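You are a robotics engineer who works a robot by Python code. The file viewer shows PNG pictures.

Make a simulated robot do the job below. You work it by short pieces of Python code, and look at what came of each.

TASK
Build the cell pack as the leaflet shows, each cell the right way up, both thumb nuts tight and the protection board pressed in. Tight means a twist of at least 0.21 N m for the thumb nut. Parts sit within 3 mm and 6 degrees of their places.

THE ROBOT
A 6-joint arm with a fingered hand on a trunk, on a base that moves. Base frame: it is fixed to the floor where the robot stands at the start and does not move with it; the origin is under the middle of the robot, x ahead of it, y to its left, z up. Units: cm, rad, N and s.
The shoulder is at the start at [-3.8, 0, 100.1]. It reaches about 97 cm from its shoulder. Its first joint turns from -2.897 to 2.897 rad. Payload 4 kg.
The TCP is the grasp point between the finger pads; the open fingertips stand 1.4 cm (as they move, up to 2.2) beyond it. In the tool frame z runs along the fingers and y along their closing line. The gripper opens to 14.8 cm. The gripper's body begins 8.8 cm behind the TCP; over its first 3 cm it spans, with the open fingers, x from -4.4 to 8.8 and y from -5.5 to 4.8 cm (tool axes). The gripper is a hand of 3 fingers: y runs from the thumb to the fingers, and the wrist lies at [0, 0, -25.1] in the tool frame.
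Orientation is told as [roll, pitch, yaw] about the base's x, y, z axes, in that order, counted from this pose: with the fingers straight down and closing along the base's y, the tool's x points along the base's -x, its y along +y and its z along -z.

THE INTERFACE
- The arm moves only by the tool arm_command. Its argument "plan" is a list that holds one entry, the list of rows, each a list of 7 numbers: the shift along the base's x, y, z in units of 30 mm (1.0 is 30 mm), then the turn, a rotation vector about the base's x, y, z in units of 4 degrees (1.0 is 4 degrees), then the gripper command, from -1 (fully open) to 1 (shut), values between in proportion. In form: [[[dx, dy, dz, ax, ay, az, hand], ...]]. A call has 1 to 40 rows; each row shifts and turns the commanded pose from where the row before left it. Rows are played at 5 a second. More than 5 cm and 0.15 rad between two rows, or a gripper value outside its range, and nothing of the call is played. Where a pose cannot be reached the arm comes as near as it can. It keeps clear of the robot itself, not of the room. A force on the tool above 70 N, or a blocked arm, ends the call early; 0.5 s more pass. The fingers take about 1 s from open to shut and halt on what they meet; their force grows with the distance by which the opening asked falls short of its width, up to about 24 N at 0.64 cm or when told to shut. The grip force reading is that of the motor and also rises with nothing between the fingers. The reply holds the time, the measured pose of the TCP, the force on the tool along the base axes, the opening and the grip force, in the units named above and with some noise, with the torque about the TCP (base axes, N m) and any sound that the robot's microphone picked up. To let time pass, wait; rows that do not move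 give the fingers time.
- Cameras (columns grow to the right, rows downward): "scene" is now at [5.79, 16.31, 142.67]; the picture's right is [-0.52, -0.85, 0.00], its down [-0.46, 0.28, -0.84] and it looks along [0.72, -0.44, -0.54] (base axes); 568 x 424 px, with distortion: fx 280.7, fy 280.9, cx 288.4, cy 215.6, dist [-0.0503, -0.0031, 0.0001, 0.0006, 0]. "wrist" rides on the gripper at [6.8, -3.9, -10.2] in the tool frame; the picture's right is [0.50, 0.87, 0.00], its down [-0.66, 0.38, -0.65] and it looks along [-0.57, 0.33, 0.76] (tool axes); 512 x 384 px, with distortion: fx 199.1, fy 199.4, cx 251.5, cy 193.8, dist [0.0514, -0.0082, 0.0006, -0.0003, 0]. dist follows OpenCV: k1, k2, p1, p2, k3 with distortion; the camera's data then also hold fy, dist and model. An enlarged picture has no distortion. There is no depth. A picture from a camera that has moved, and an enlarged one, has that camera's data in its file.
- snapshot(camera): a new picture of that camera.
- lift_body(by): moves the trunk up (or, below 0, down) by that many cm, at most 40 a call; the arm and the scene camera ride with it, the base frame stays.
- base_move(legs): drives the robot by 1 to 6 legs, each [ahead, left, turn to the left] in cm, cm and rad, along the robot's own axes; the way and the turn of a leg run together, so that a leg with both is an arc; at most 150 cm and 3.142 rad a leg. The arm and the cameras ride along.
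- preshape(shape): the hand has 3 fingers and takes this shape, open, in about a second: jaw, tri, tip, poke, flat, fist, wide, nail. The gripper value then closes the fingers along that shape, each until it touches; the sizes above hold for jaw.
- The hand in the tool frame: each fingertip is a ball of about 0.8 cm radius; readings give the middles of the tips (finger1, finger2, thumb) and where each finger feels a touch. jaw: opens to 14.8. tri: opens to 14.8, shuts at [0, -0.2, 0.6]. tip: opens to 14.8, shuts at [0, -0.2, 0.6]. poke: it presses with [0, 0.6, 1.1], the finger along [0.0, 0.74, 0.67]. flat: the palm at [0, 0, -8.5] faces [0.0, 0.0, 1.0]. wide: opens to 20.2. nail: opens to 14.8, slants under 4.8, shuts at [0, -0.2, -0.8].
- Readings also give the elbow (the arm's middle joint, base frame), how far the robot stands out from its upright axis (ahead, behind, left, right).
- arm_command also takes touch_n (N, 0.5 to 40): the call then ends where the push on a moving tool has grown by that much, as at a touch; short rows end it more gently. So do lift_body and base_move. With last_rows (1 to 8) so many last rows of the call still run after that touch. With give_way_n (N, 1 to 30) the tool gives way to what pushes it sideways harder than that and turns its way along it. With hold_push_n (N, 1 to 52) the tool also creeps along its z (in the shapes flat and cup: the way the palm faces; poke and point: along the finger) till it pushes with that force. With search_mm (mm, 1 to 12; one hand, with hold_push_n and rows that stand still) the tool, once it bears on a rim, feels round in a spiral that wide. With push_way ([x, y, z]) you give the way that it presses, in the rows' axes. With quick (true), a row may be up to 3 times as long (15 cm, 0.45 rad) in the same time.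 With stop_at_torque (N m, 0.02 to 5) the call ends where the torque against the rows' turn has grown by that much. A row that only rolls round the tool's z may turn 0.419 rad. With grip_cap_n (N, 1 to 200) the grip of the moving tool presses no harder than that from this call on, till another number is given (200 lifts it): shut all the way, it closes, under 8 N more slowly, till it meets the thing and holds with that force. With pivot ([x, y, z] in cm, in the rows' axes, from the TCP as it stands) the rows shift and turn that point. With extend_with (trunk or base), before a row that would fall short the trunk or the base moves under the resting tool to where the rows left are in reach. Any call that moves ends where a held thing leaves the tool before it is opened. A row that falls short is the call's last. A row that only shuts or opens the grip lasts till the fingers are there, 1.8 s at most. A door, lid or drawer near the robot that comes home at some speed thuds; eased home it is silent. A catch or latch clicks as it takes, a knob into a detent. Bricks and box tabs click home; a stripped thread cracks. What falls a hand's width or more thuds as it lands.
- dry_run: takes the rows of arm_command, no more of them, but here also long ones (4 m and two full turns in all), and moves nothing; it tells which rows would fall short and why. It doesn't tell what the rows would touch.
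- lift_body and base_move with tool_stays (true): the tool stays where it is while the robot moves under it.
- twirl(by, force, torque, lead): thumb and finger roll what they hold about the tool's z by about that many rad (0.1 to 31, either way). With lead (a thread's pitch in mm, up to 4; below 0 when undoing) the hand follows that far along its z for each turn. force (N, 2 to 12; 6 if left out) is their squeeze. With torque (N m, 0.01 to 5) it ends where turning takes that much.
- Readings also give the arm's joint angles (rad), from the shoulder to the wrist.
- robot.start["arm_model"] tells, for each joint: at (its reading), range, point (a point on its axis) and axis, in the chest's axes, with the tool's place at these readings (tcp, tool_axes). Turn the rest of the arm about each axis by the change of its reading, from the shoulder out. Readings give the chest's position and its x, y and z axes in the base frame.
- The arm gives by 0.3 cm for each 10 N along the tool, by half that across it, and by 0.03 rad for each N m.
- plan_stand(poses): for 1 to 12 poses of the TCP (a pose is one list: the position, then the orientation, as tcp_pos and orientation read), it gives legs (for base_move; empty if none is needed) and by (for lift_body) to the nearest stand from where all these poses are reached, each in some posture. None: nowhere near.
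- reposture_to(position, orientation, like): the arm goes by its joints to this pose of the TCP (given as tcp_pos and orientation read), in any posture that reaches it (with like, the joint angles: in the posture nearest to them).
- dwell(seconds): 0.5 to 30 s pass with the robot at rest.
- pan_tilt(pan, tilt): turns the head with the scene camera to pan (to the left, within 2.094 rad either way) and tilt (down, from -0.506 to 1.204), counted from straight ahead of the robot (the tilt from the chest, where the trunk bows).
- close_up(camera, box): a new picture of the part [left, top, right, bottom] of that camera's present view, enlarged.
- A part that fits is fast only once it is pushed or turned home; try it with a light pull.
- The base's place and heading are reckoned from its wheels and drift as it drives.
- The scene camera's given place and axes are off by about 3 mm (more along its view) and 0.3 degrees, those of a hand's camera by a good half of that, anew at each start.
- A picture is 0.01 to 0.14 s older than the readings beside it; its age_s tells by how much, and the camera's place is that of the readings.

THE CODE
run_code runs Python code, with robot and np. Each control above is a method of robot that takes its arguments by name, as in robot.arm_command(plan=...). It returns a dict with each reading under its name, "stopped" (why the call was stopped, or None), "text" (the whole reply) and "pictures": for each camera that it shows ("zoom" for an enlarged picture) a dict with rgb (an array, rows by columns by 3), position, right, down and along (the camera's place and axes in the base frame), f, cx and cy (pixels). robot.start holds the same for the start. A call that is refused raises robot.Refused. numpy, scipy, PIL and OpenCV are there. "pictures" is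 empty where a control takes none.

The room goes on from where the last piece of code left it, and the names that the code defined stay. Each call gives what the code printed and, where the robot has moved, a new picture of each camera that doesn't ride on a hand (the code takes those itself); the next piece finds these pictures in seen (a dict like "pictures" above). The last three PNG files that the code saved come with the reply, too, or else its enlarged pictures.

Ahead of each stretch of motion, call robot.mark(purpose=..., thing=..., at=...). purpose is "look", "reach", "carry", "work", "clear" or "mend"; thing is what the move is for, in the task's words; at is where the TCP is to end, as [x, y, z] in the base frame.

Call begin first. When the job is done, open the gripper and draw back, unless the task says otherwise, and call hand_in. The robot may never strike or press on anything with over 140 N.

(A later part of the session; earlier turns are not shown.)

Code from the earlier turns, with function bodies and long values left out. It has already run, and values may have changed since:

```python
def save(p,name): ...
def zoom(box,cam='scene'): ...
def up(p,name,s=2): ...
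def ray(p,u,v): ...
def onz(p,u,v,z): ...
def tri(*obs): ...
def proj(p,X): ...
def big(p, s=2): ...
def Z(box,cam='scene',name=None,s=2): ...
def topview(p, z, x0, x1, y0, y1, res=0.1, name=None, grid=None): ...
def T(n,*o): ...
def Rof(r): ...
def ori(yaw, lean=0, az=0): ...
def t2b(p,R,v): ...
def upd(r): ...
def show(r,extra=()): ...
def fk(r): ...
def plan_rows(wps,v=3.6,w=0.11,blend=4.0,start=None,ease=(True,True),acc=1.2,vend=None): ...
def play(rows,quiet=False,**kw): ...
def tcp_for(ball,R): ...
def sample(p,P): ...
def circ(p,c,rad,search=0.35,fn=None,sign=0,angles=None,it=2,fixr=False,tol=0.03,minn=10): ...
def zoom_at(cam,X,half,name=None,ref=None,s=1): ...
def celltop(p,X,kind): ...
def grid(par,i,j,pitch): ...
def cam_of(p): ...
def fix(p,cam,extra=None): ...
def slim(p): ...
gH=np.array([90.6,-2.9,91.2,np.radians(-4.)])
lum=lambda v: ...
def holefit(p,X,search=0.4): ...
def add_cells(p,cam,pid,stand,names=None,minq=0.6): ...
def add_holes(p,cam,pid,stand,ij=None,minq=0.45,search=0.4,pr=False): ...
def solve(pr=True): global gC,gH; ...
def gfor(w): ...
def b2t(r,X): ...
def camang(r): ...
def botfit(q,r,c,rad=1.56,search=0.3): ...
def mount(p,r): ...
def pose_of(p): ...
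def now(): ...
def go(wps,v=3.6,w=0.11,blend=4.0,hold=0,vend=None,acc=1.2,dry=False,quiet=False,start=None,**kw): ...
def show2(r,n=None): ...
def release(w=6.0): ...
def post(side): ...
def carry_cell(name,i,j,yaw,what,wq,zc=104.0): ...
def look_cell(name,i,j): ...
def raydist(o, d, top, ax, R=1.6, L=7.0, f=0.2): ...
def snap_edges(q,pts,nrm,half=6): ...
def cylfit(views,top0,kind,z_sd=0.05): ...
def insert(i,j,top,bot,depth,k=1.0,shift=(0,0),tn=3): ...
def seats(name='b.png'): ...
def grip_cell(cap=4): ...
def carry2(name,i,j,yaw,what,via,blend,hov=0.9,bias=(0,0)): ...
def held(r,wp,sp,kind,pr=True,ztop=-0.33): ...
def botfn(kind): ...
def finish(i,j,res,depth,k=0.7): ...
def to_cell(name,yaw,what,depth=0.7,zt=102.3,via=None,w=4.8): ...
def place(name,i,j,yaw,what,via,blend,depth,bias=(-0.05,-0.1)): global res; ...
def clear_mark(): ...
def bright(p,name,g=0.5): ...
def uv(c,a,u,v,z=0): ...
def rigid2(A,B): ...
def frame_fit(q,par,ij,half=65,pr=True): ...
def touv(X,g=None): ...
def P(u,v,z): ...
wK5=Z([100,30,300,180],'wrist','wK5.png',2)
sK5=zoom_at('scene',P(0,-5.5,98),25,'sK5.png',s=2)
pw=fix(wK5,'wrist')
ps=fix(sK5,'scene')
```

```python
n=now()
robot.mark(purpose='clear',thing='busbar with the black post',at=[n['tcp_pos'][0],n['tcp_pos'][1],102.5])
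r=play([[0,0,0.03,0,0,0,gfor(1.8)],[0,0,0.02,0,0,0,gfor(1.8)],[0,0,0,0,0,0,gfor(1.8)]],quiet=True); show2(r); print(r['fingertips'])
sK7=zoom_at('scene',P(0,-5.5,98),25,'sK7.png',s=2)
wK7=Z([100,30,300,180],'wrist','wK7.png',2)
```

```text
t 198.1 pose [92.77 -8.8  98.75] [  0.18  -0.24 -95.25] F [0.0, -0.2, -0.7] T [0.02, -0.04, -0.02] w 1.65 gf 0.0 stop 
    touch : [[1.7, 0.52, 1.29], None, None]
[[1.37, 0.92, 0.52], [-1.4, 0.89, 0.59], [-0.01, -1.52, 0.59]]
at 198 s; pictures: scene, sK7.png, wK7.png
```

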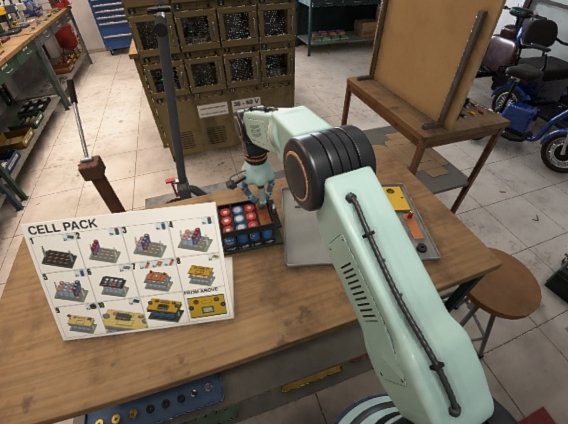

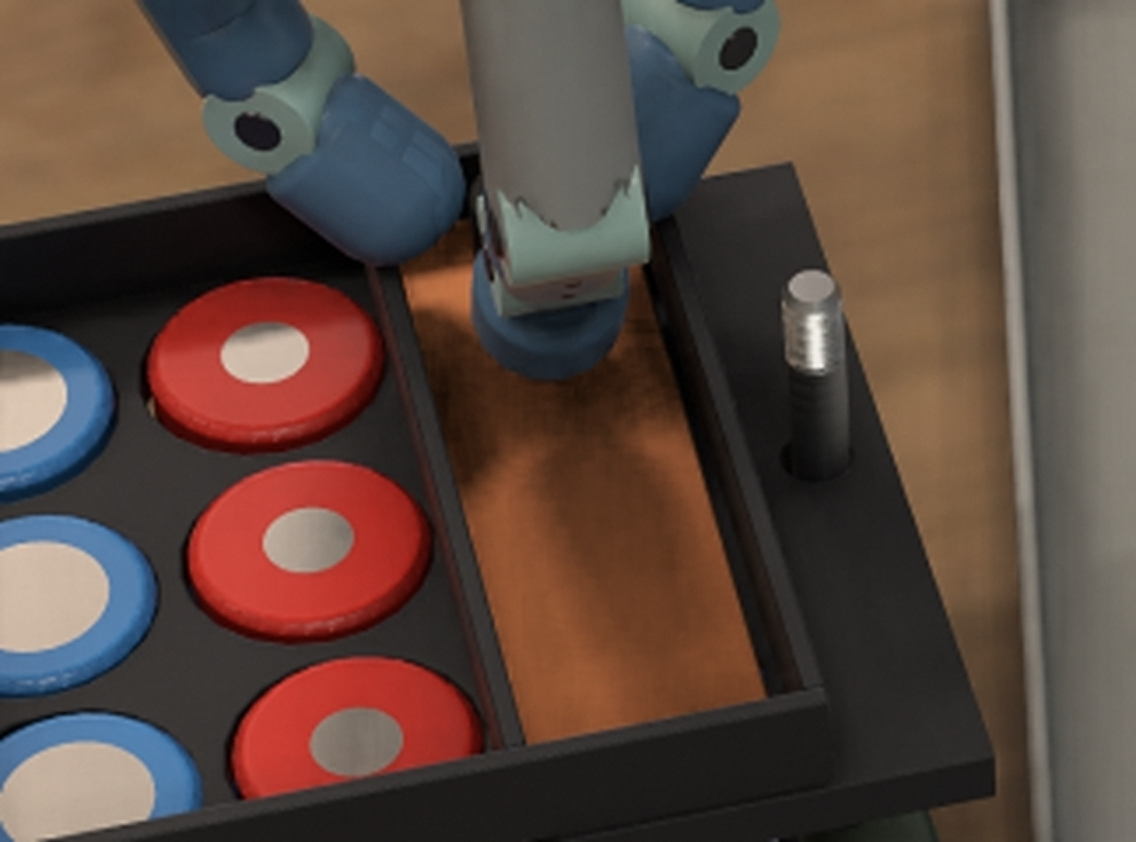

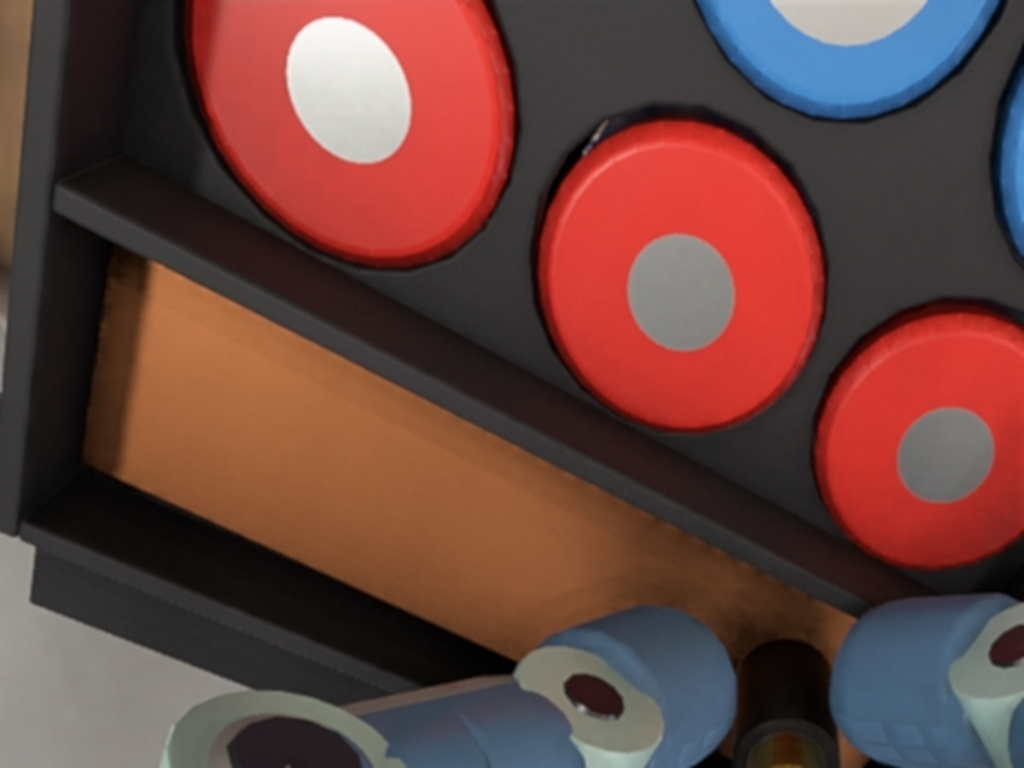

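```python
n=now(); p=n['tcp_pos']
robot.mark(purpose='reach',thing='busbar with the red post',at=[77.64,-55.1,91.5])
r=go([([p[0],p[1],103.2],ori(-95.3),gfor(3.2)),([87,-28,103.2],ori(-101)),([77.66,-55.1,98.5],ori(-107.2)),([77.66,-55.1,94.8],ori(-107.2))],v=4.0,acc=1.2,blend=[2,5,3])
print(r['fingertips'])
wR1=Z([128,60,384,252],'wrist','wR1.png',2)
sR1=zoom_at('scene',P(0,0,97),40,'sR1.png',s=2)
```

```text
t 202.2 pose [ 77.76 -55.35  94.82] [  -0.02    0.21 -107.72] F [-0.4, 0.4, -0.3] T [0.02, 0.03, 0.0] w 3.05 gf 0.1 stop 
[[2.17, 1.23, 0.59], [-2.04, 1.22, 0.59], [0.03, -2.37, 0.66]]
at 202 s; pictures: scene, wR1.png, sR1.png
```

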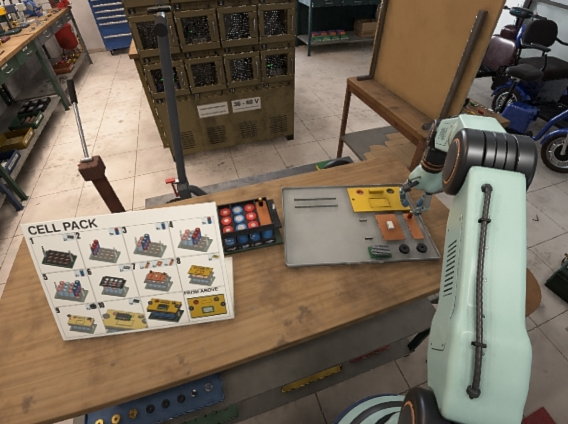

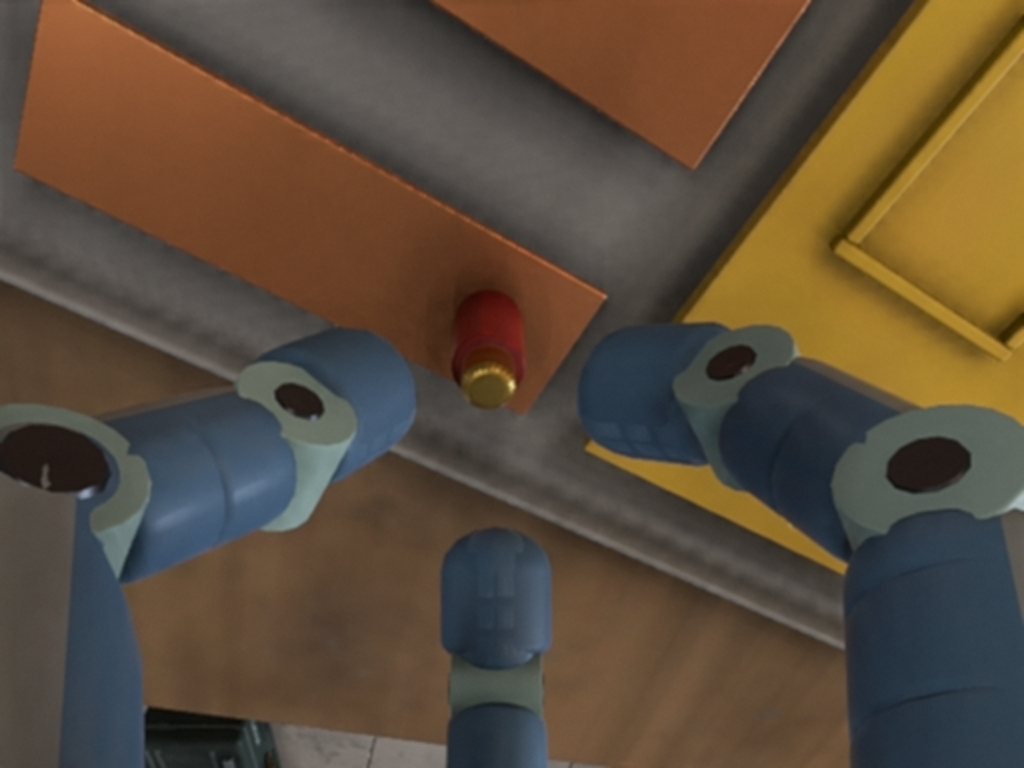

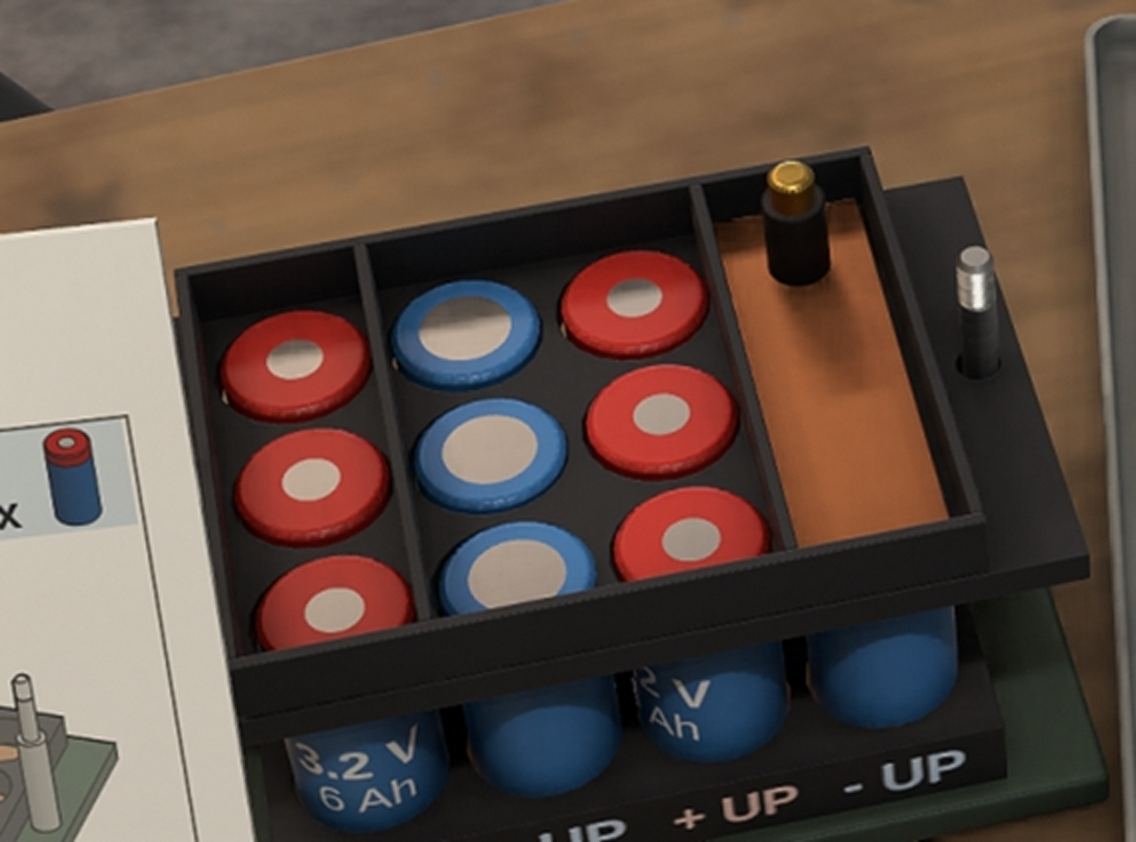

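```python
pw=fix(wR1,'wrist')
for nm,px,z in [('fr',(16,167),89.45),('bl',(605,296),89.45),('br',(524,414),89.45),('top',(489,384),92.06),('M br',(694,168),89.45),('cov fr',(587,447),89.55),('seat fr',(836,247),89.8),('seat br',(1004,358),89.8)]:
    print(nm,onz(pw,*px,z))
sT2=zoom_at('scene',[78,-47,89],55,'sT2.png',s=2)
wT2=robot.snapshot(camera='wrist')['pictures']['wrist']; save(big(wT2,2),'wT2.png')
print(touv(onz(fix(sR1,'scene'),791,174,98.9)),touv(onz(fix(sR1,'scene'),975,258,99.2)))
```

```text
fr [ 68.46 -53.97  89.45]
bl [ 79.74 -54.08  89.45]
br [ 78.79 -57.16  89.45]
top [ 77.55 -55.08  92.06]
M br [ 80.6  -51.36  89.45]
cov fr [ 80.42 -57.66  89.55]
seat fr [ 83.69 -52.06  89.8 ]
seat br [ 88.28 -53.48  89.8 ]
[ 3.78 -5.59 98.9 ] [-0.11 -8.81 99.2 ]
at 202 s; pictures: sT2.png, wT2.png
```

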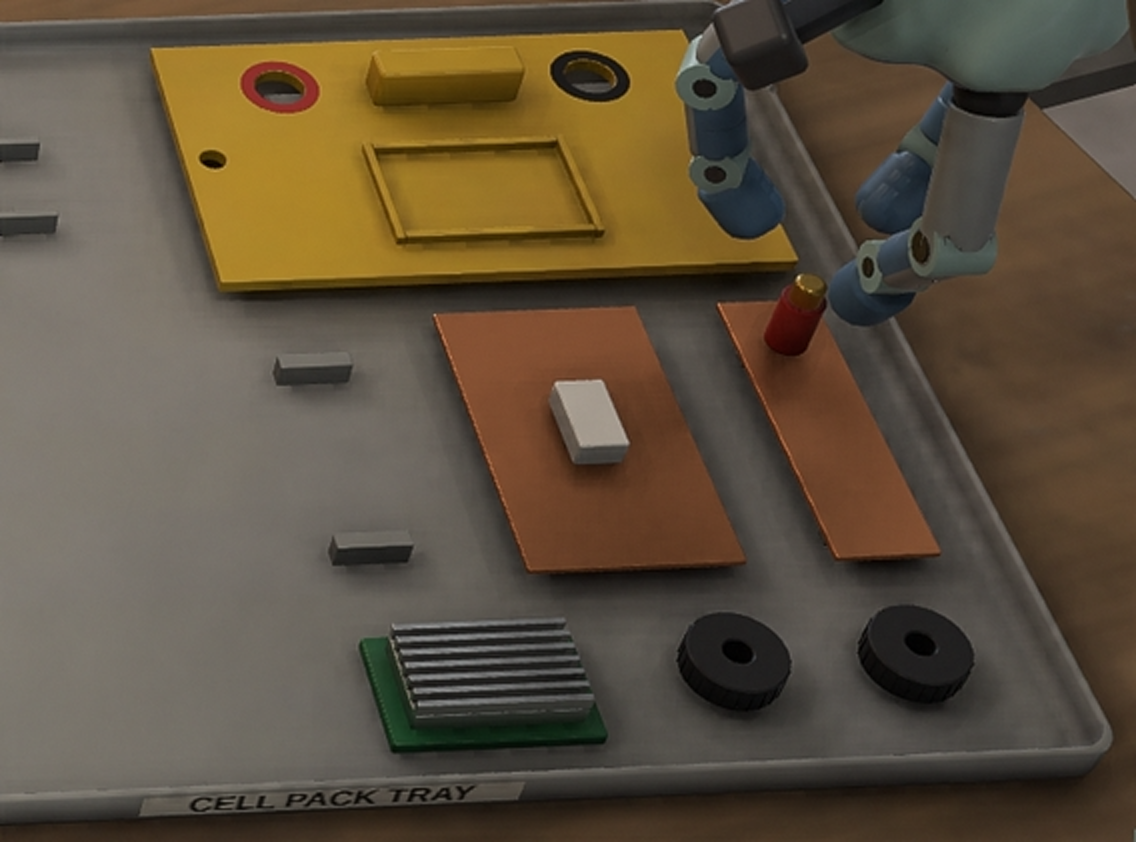

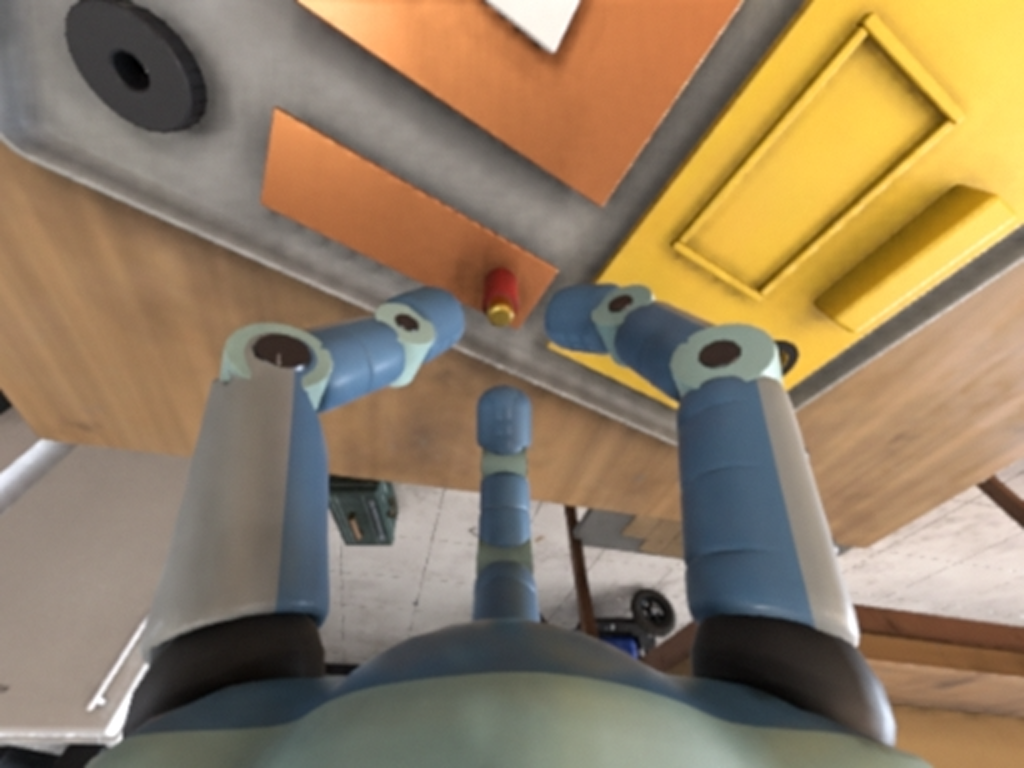

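```python
r=go([([77.6,-55.12,91.62],ori(-107.2))],v=1.5,acc=0.8,touch_n=6)
r=play([[0,0,0,0,0,0,1.0]],quiet=True,grip_cap_n=4); show2(r); print(r['fingertips'])
wR2=Z([128,60,384,252],'wrist','wR2.png',2)
```

```text
t 203.9 pose [ 77.56 -55.    91.64] [   0.      0.12 -107.19] F [-1.1, -1.0, -0.5] T [-0.04, 0.0, 0.03] w 3.05 gf 0.1 stop 
t 205.2 pose [ 77.54 -55.    91.65] [   0.02    0.12 -107.19] F [0.08, 0.13, 0.07] T [0.03, -0.01, -0.01] w 0.66 gf 3.1 stop 
    touch : [[0.62, 0.55, 0.58], [-0.55, 0.43, 0.72], [-0.04, -0.58, 0.68]]
[[1.21, 0.65, 0.59], [-1.21, 0.7, 0.69], [-0.02, -1.08, 0.63]]
at 205 s; pictures: scene, wR2.png
```

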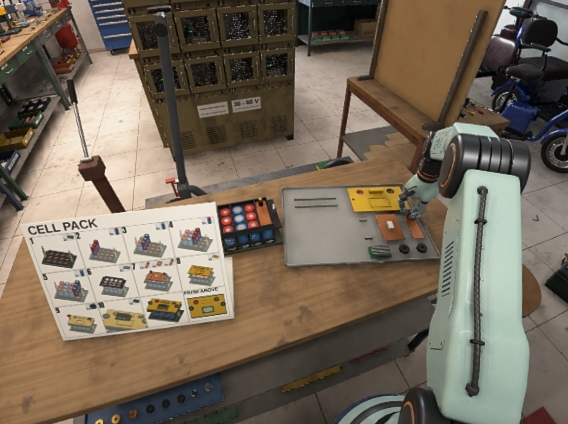

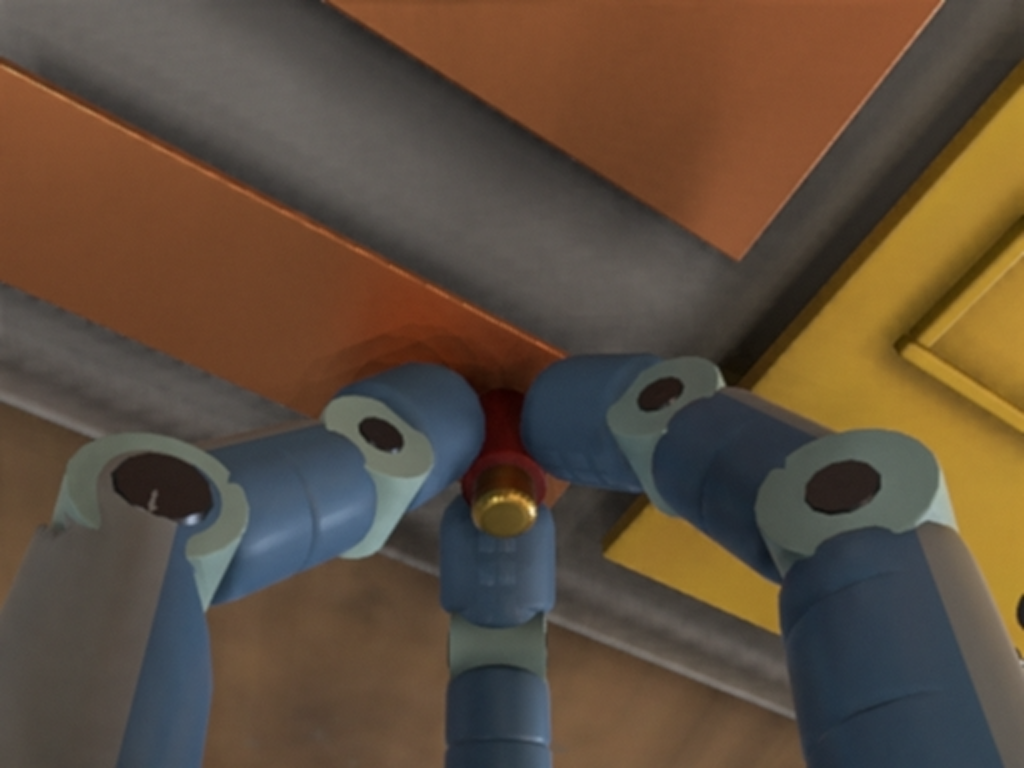

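```python
tR=P(3.40,5.66,100.5); print(tR)
robot.mark(purpose='carry',thing='busbar with the red post',at=[tR[0],tR[1],98.9])
play([[0,0,0,0,0,0,1.0]],quiet=True,grip_cap_n=14)
r=go([([77.54,-55.0,97.0],ori(-107.2)),([87.5,-29,103.6],ori(-101)),([93.4,-9,103.6],ori(-96)),(P(3.40,5.66,103.6),ori(-95.2)),(tR,ori(-95.2))],v=3.4,acc=0.9,blend=[4,6,4,2],vend=0.3,hold=1)
print(r['fingertips'],touv(now()['tcp_pos']))
wR5=Z([100,30,300,180],'wrist','wR5.png',2)
sR5=zoom_at('scene',P(0,5.5,98),25,'sR5.png',s=2)
```

```text
[ 93.86   2.17 100.5 ]
t 211.0 pose [ 93.8    2.13 100.4 ] [  0.06  -0.1  -95.23] F [-0.7, 0.3, -1.7] T [0.02, -0.02, 0.01] w 0.76 gf 13.7 stop 
    touch : [[0.59, 0.43, 0.52], [-0.55, 0.51, 0.62], [0.03, -0.39, 0.54]]
[[1.11, 0.7, 0.48], [-1.1, 0.59, 0.56], [-0.01, -1.06, 0.64]] [  3.34   5.62 100.4 ]
at 211 s; pictures: scene, wR5.png, sR5.png
```

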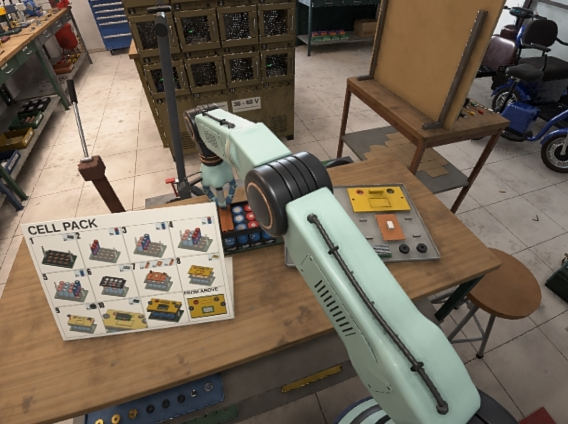

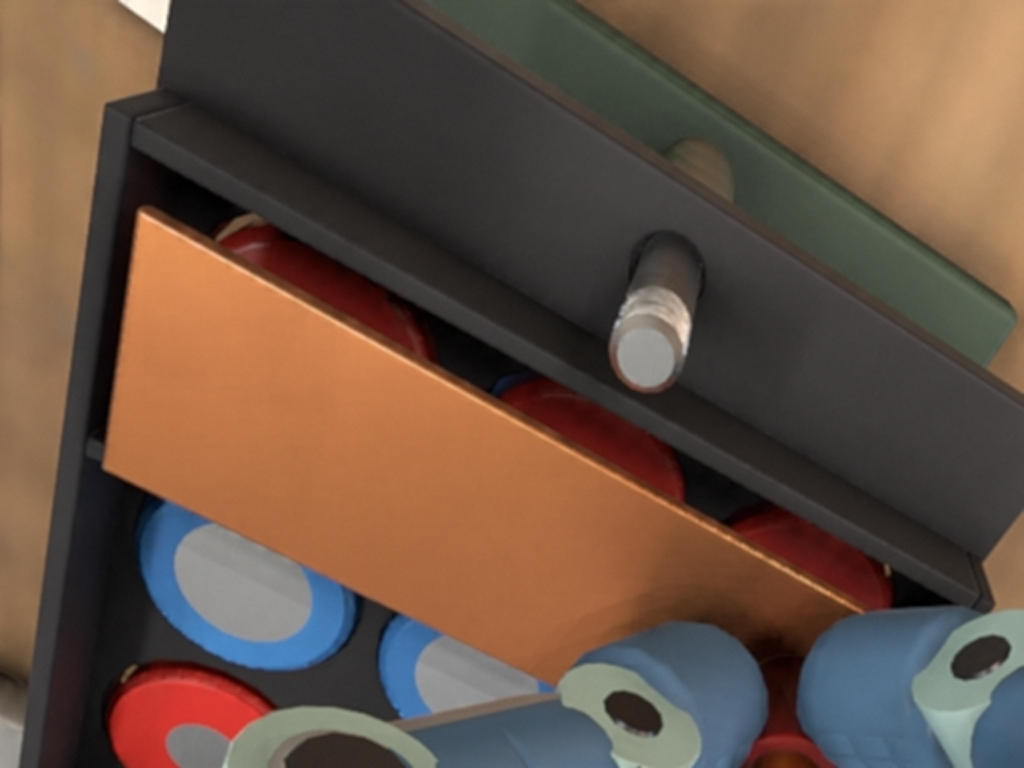

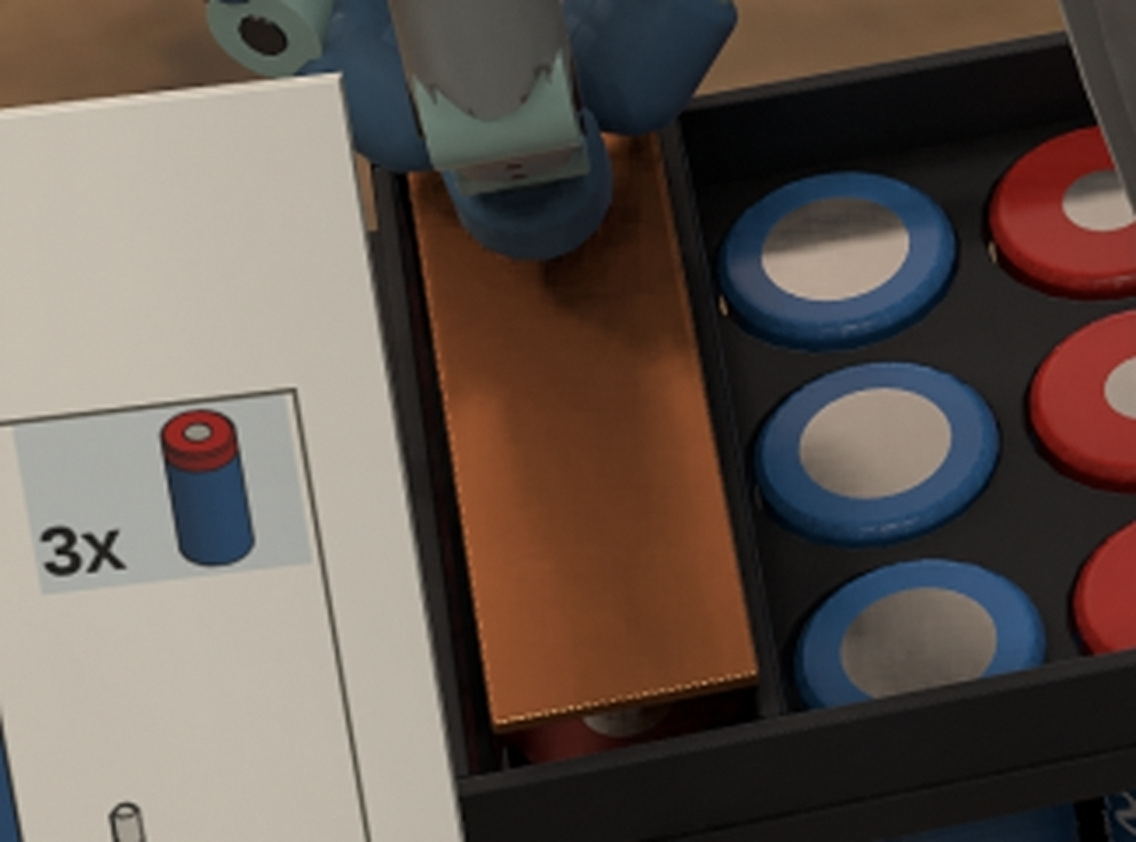

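```python
pw=fix(wR5,'wrist'); ps=fix(sR5,'scene')
for nm,a,b in [('fl',(139,210),(495,722)),('fr',(103,467),(756,673)),('ribfront left',(90,436),(760,718)),('pocket FL inner',(132,146),(469,778))]:
    X,e=tri((pw,*a),(ps,*b)); print(nm,touv(X),np.round(e,2))
for nm,p,px,z in [('wall L inner mid',pw,(560,376),97.5),('bar L edge mid',pw,(540,431),98.15),('bar L back',pw,(855,610),98.25),('wall L inner back',pw,(972,606),97.5),
                  ('sc rib L back',ps,(660,135),97.5),('sc bar R back',ps,(655,135),98.25),('sc bar L back',ps,(408,174),98.25),('stud',pw,(645,357),99.2)]:
    print(nm,touv(onz(p,*px,z)))
```

```text
fl [-5.35  7.09 97.9 ] [0.08 0.08]
fr [-5.33  3.87 97.83] [0.08 0.08]
ribfront left [-5.68  3.93 97.4 ] [0.08 0.08]
pocket FL inner [-5.71  7.5  97.39] [0.05 0.05]
wall L inner mid [-0.86  7.69 97.5 ]
bar L edge mid [-0.81  7.22 98.15]
bar L back [ 3.68  7.15 98.25]
wall L inner back [ 5.34  7.7  97.5 ]
sc rib L back [ 5.08  3.87 97.5 ]
sc bar R back [ 4.29  3.92 98.25]
sc bar L back [ 4.38  7.18 98.25]
stud [-0.14  8.92 99.2 ]
at 211 s; pictures: none, as the robot has not moved
```

```python
for z in (97.35,97.5):
    print('wrist pocket',z,[touv(onz(pw,*px,z))[:2] for px in [(132,146),(90,436),(86,455),(560,376),(972,606),(106,104)]])
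    print('scene pocket',z,[touv(onz(ps,*px,z))[:2] for px in [(469,778),(760,718),(779,714),(660,125),(680,120),(391,200)]])
for z in (97.85,98.0,98.15,98.3):
    print('wrist bar',z,[touv(onz(pw,*px,z))[:2] for px in [(139,211),(103,467),(540,432),(855,611),(545,682)]])
    print('scene bar',z,[touv(onz(ps,*px,z))[:2] for px in [(495,722),(756,673),(408,174),(655,135)]])
bright(sR5,'b.png',0.55)
```

```text
wrist pocket 97.35 [array([-5.74,  7.54]), array([-5.73,  3.98]), array([-5.74,  3.69]), array([-0.86,  7.63]), array([5.41, 7.64]), array([-6.03,  7.8 ])]
scene pocket 97.35 [array([-5.64,  7.46]), array([-5.58,  3.86]), array([-5.58,  3.63]), array([5.44, 3.86]), array([5.47, 3.58]), array([4.9 , 7.53])]
wrist pocket 97.5 [array([-5.68,  7.6 ]), array([-5.67,  4.08]), array([-5.68,  3.79]), array([-0.86,  7.69]), array([5.34, 7.7 ]), array([-5.97,  7.85])]
scene pocket 97.5 [array([-5.78,  7.45]), array([-5.72,  3.86]), array([-5.71,  3.62]), array([5.28, 3.85]), array([5.31, 3.58]), array([4.74, 7.51])]
wrist bar 97.85 [array([-5.39,  7.14]), array([-5.35,  3.97]), array([-0.81,  7.09]), array([3.83, 6.96]), array([0.59, 3.77])]
scene bar 97.85 [array([-5.26,  7.02]), array([-5.28,  3.81]), array([4.81, 7.22]), array([4.72, 3.93])]
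wrist bar 98.0 [array([-5.34,  7.2 ]), array([-5.29,  4.07]), array([-0.81,  7.15]), array([3.78, 7.03]), array([0.57, 3.87])]
scene bar 98.0 [array([-5.4 ,  7.01]), array([-5.42,  3.8 ]), array([4.65, 7.2 ]), array([4.56, 3.92])]
wrist bar 98.15 [array([-5.28,  7.27]), array([-5.24,  4.17]), array([-0.81,  7.21]), array([3.73, 7.09]), array([0.56, 3.98])]
scene bar 98.15 [array([-5.54,  6.99]), array([-5.55,  3.8 ]), array([4.49, 7.19]), array([4.4 , 3.92])]
wrist bar 98.3 [array([-5.23,  7.33]), array([-5.18,  4.27]), array([-0.81,  7.28]), array([3.67, 7.16]), array([0.54, 4.08])]
scene bar 98.3 [array([-5.67,  6.98]), array([-5.69,  3.79]), array([4.32, 7.18]), array([4.23, 3.92])]
at 211 s; pictures: b.png
```

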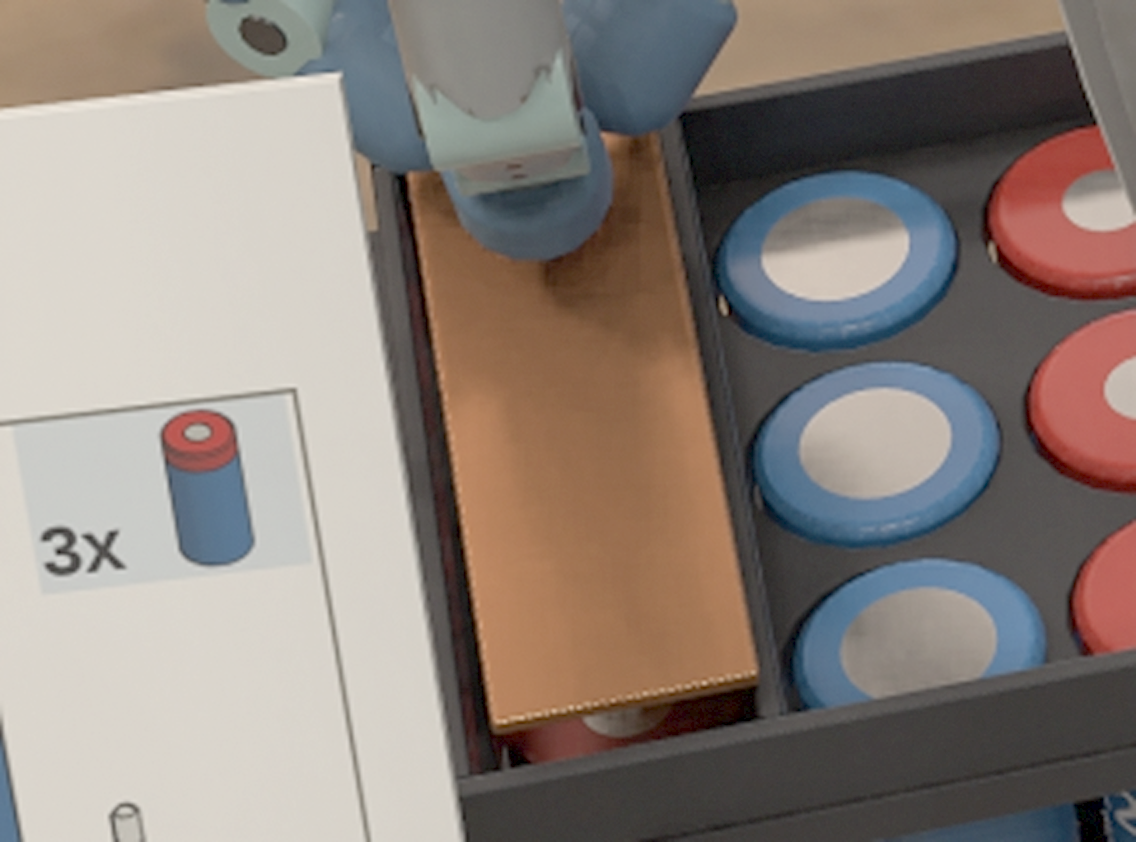

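```python
r=go([(P(3.17,5.79,100.28),ori(-95.9))],v=0.5,acc=0.4,quiet=True)
n=now(); print(touv(n['tcp_pos']),np.degrees(n['orientation']))
sR6=zoom_at('scene',P(0,5.5,98),25,None,s=2); bright(sR6,'b.png',0.6)
```

```text
[  3.36   5.77 100.34] [  0.12  -0.05 -95.59]
at 212 s; pictures: scene, b.png
```

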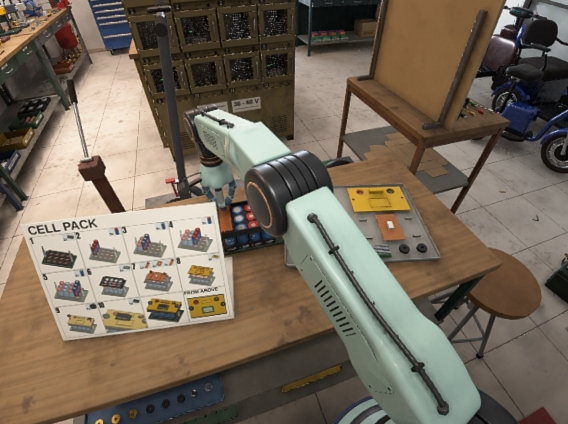

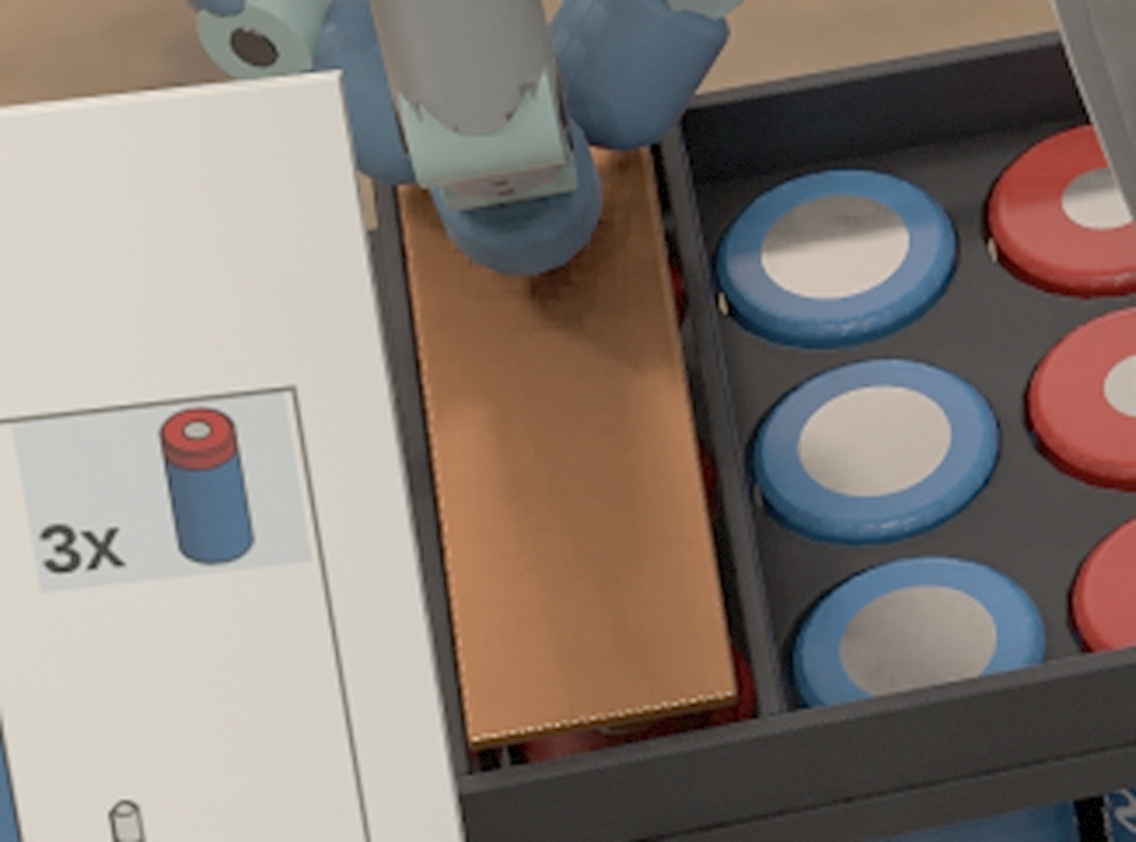

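```python
ps=fix(sR6,'scene'); wR6=Z([100,30,300,180],'wrist','wR6.png',2)
print('scene pocket',[touv(onz(ps,*px,97.4))[:2] for px in [(469,774),(760,715),(660,123),(391,200)]])
print('scene bar',[touv(onz(ps,*px,z))[:2] for px,z in [((471,738),97.8),((735,693),97.8),((398,186),98.2),((648,152),98.2)]])
print(now())
```

```text
scene pocket [array([-5.64,  7.44]), array([-5.6 ,  3.85]), array([5.4 , 3.84]), array([4.82, 7.51])]
scene bar [array([-5.43,  7.33]), array([-5.52,  4.09]), array([4.21, 7.33]), array([4.01, 4.04])]
{'tcp_pos': array([ 93.82,   2.28, 100.34]), 'orientation': array([ 0.  , -0.  , -1.67])}
at 212 s; pictures: wR6.png
```

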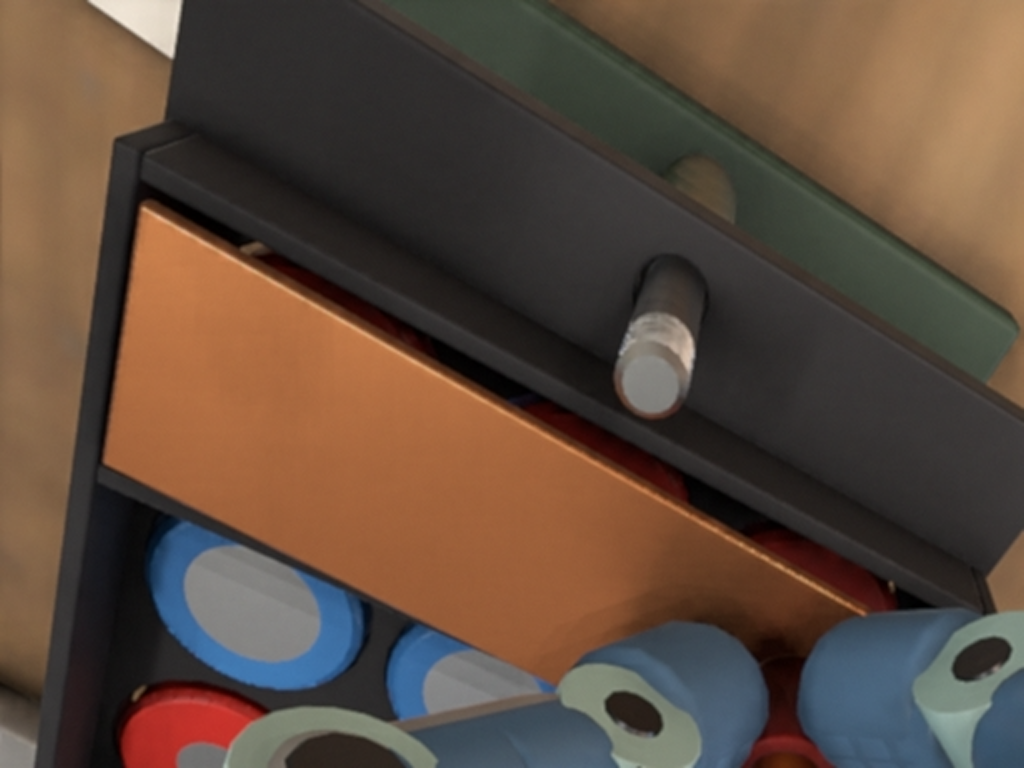

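```python
n=now(); p=n['tcp_pos']
r=go([(p+np.array([0,-0.02,-1.42]),None)],v=0.5,acc=0.4,touch_n=3,hold=2,start=n)
print(touv(now()['tcp_pos']))
wR7=Z([100,30,300,180],'wrist','wR7.png',2)
sR7=zoom_at('scene',P(0,5.5,98),25,None,s=2); bright(sR7,'b.png',0.6)
```

```text
t 213.4 pose [93.72  2.36 98.84] [  0.12  -0.08 -95.73] F [-0.17, 0.16, -1.1] T [0.01, -0.03, 0.02] w 0.79 gf 13.6 stop 
    touch : [[0.57, 0.55, 0.43], [-0.71, 0.44, 0.59], [0.06, -0.58, 0.52]]
[ 3.24  5.83 98.84]
at 213 s; pictures: scene, wR7.png, b.png
```

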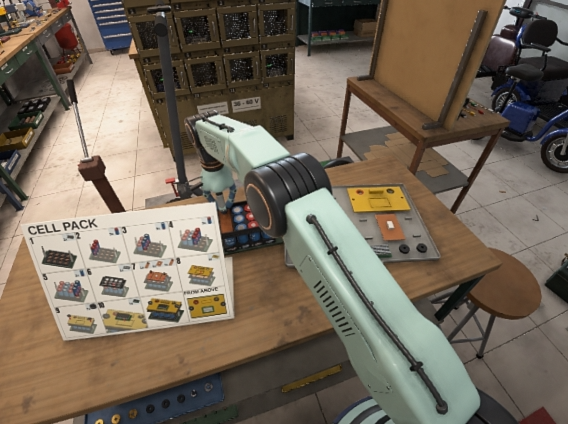

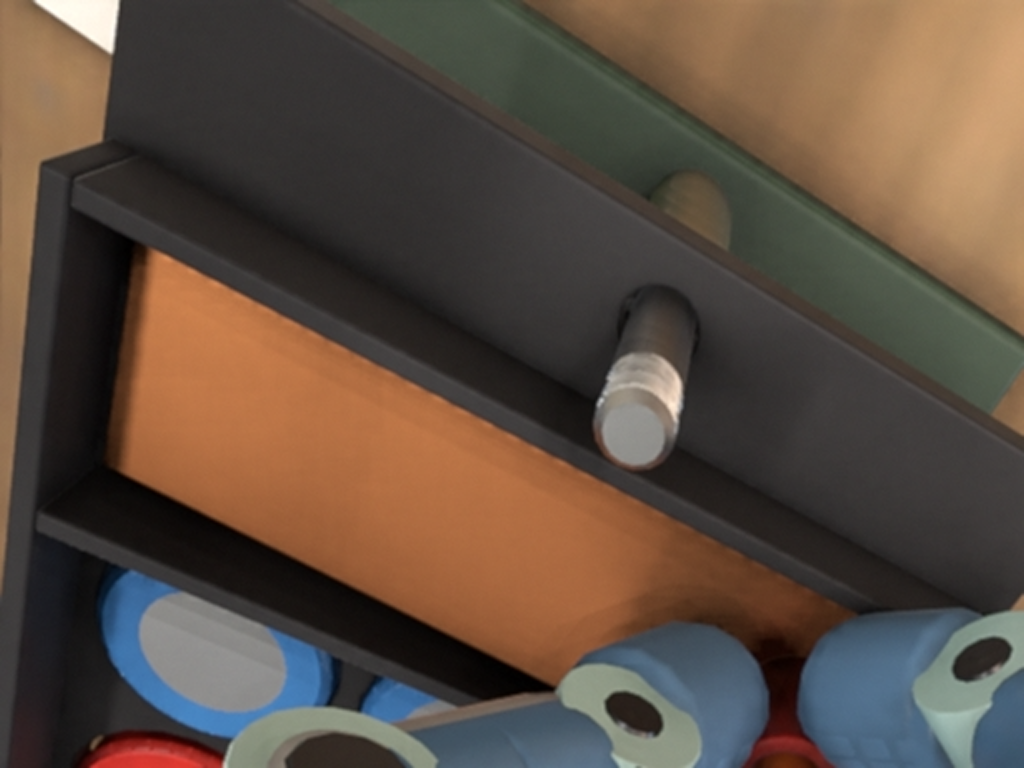

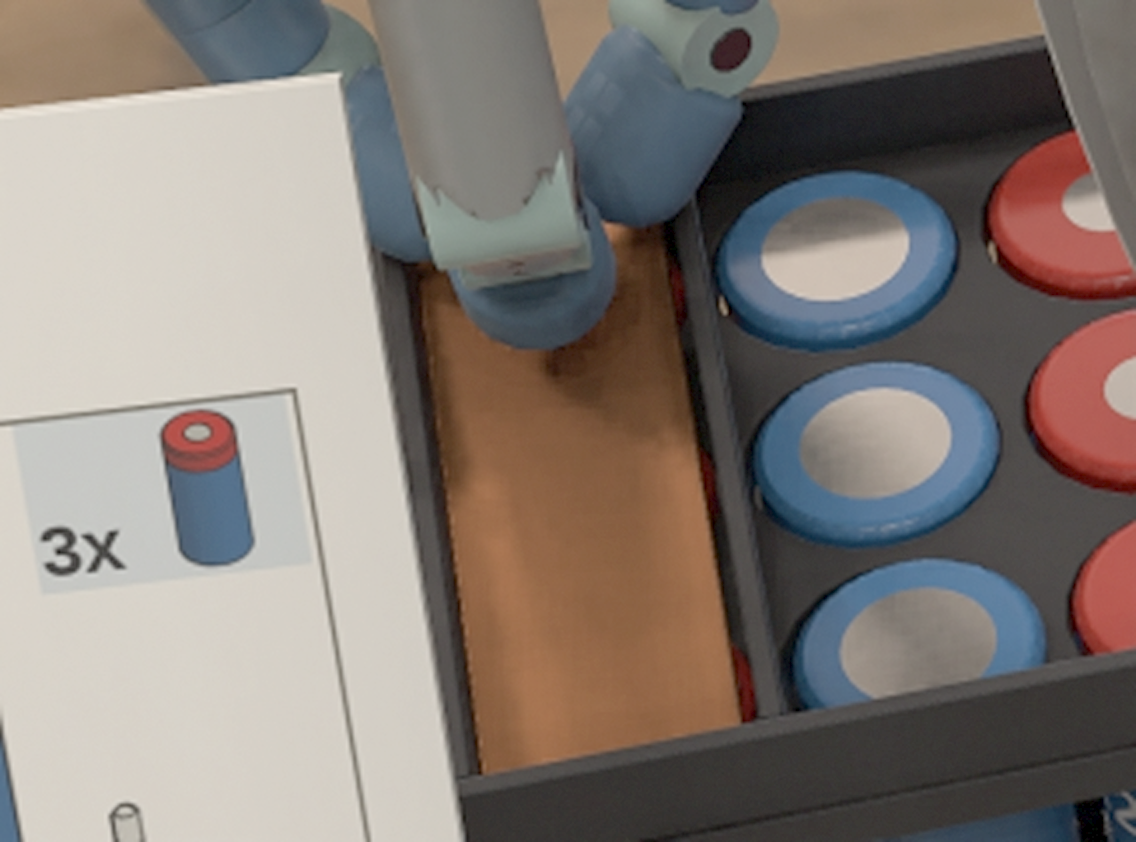

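```python
n=now(); p=n['tcp_pos']
robot.mark(purpose='clear',thing='busbar with the red post',at=[p[0],p[1],103.0])
r=play([[0,0,0.04,0,0,0,gfor(1.7)],[0,0,0.02,0,0,0,gfor(1.7)],[0,0,0,0,0,0,gfor(1.7)]],quiet=True); show2(r); print(r['fingertips'])
sR8=zoom_at('scene',P(0,5.5,98),25,None,s=2); bright(sR8,'b.png',0.6)
wR8=Z([100,30,300,180],'wrist','wR8.png',2)
```

```text
t 214.5 pose [93.8   2.19 99.22] [  0.15  -0.01 -95.57] F [0.0, -0.5, 1.1] T [0.0, 0.0, -0.01] w 1.65 gf 0.1 stop 
[[1.38, 0.79, 0.51], [-1.41, 0.84, 0.45], [0.0, -1.58, 0.55]]
at 214 s; pictures: scene, b.png, wR8.png
```

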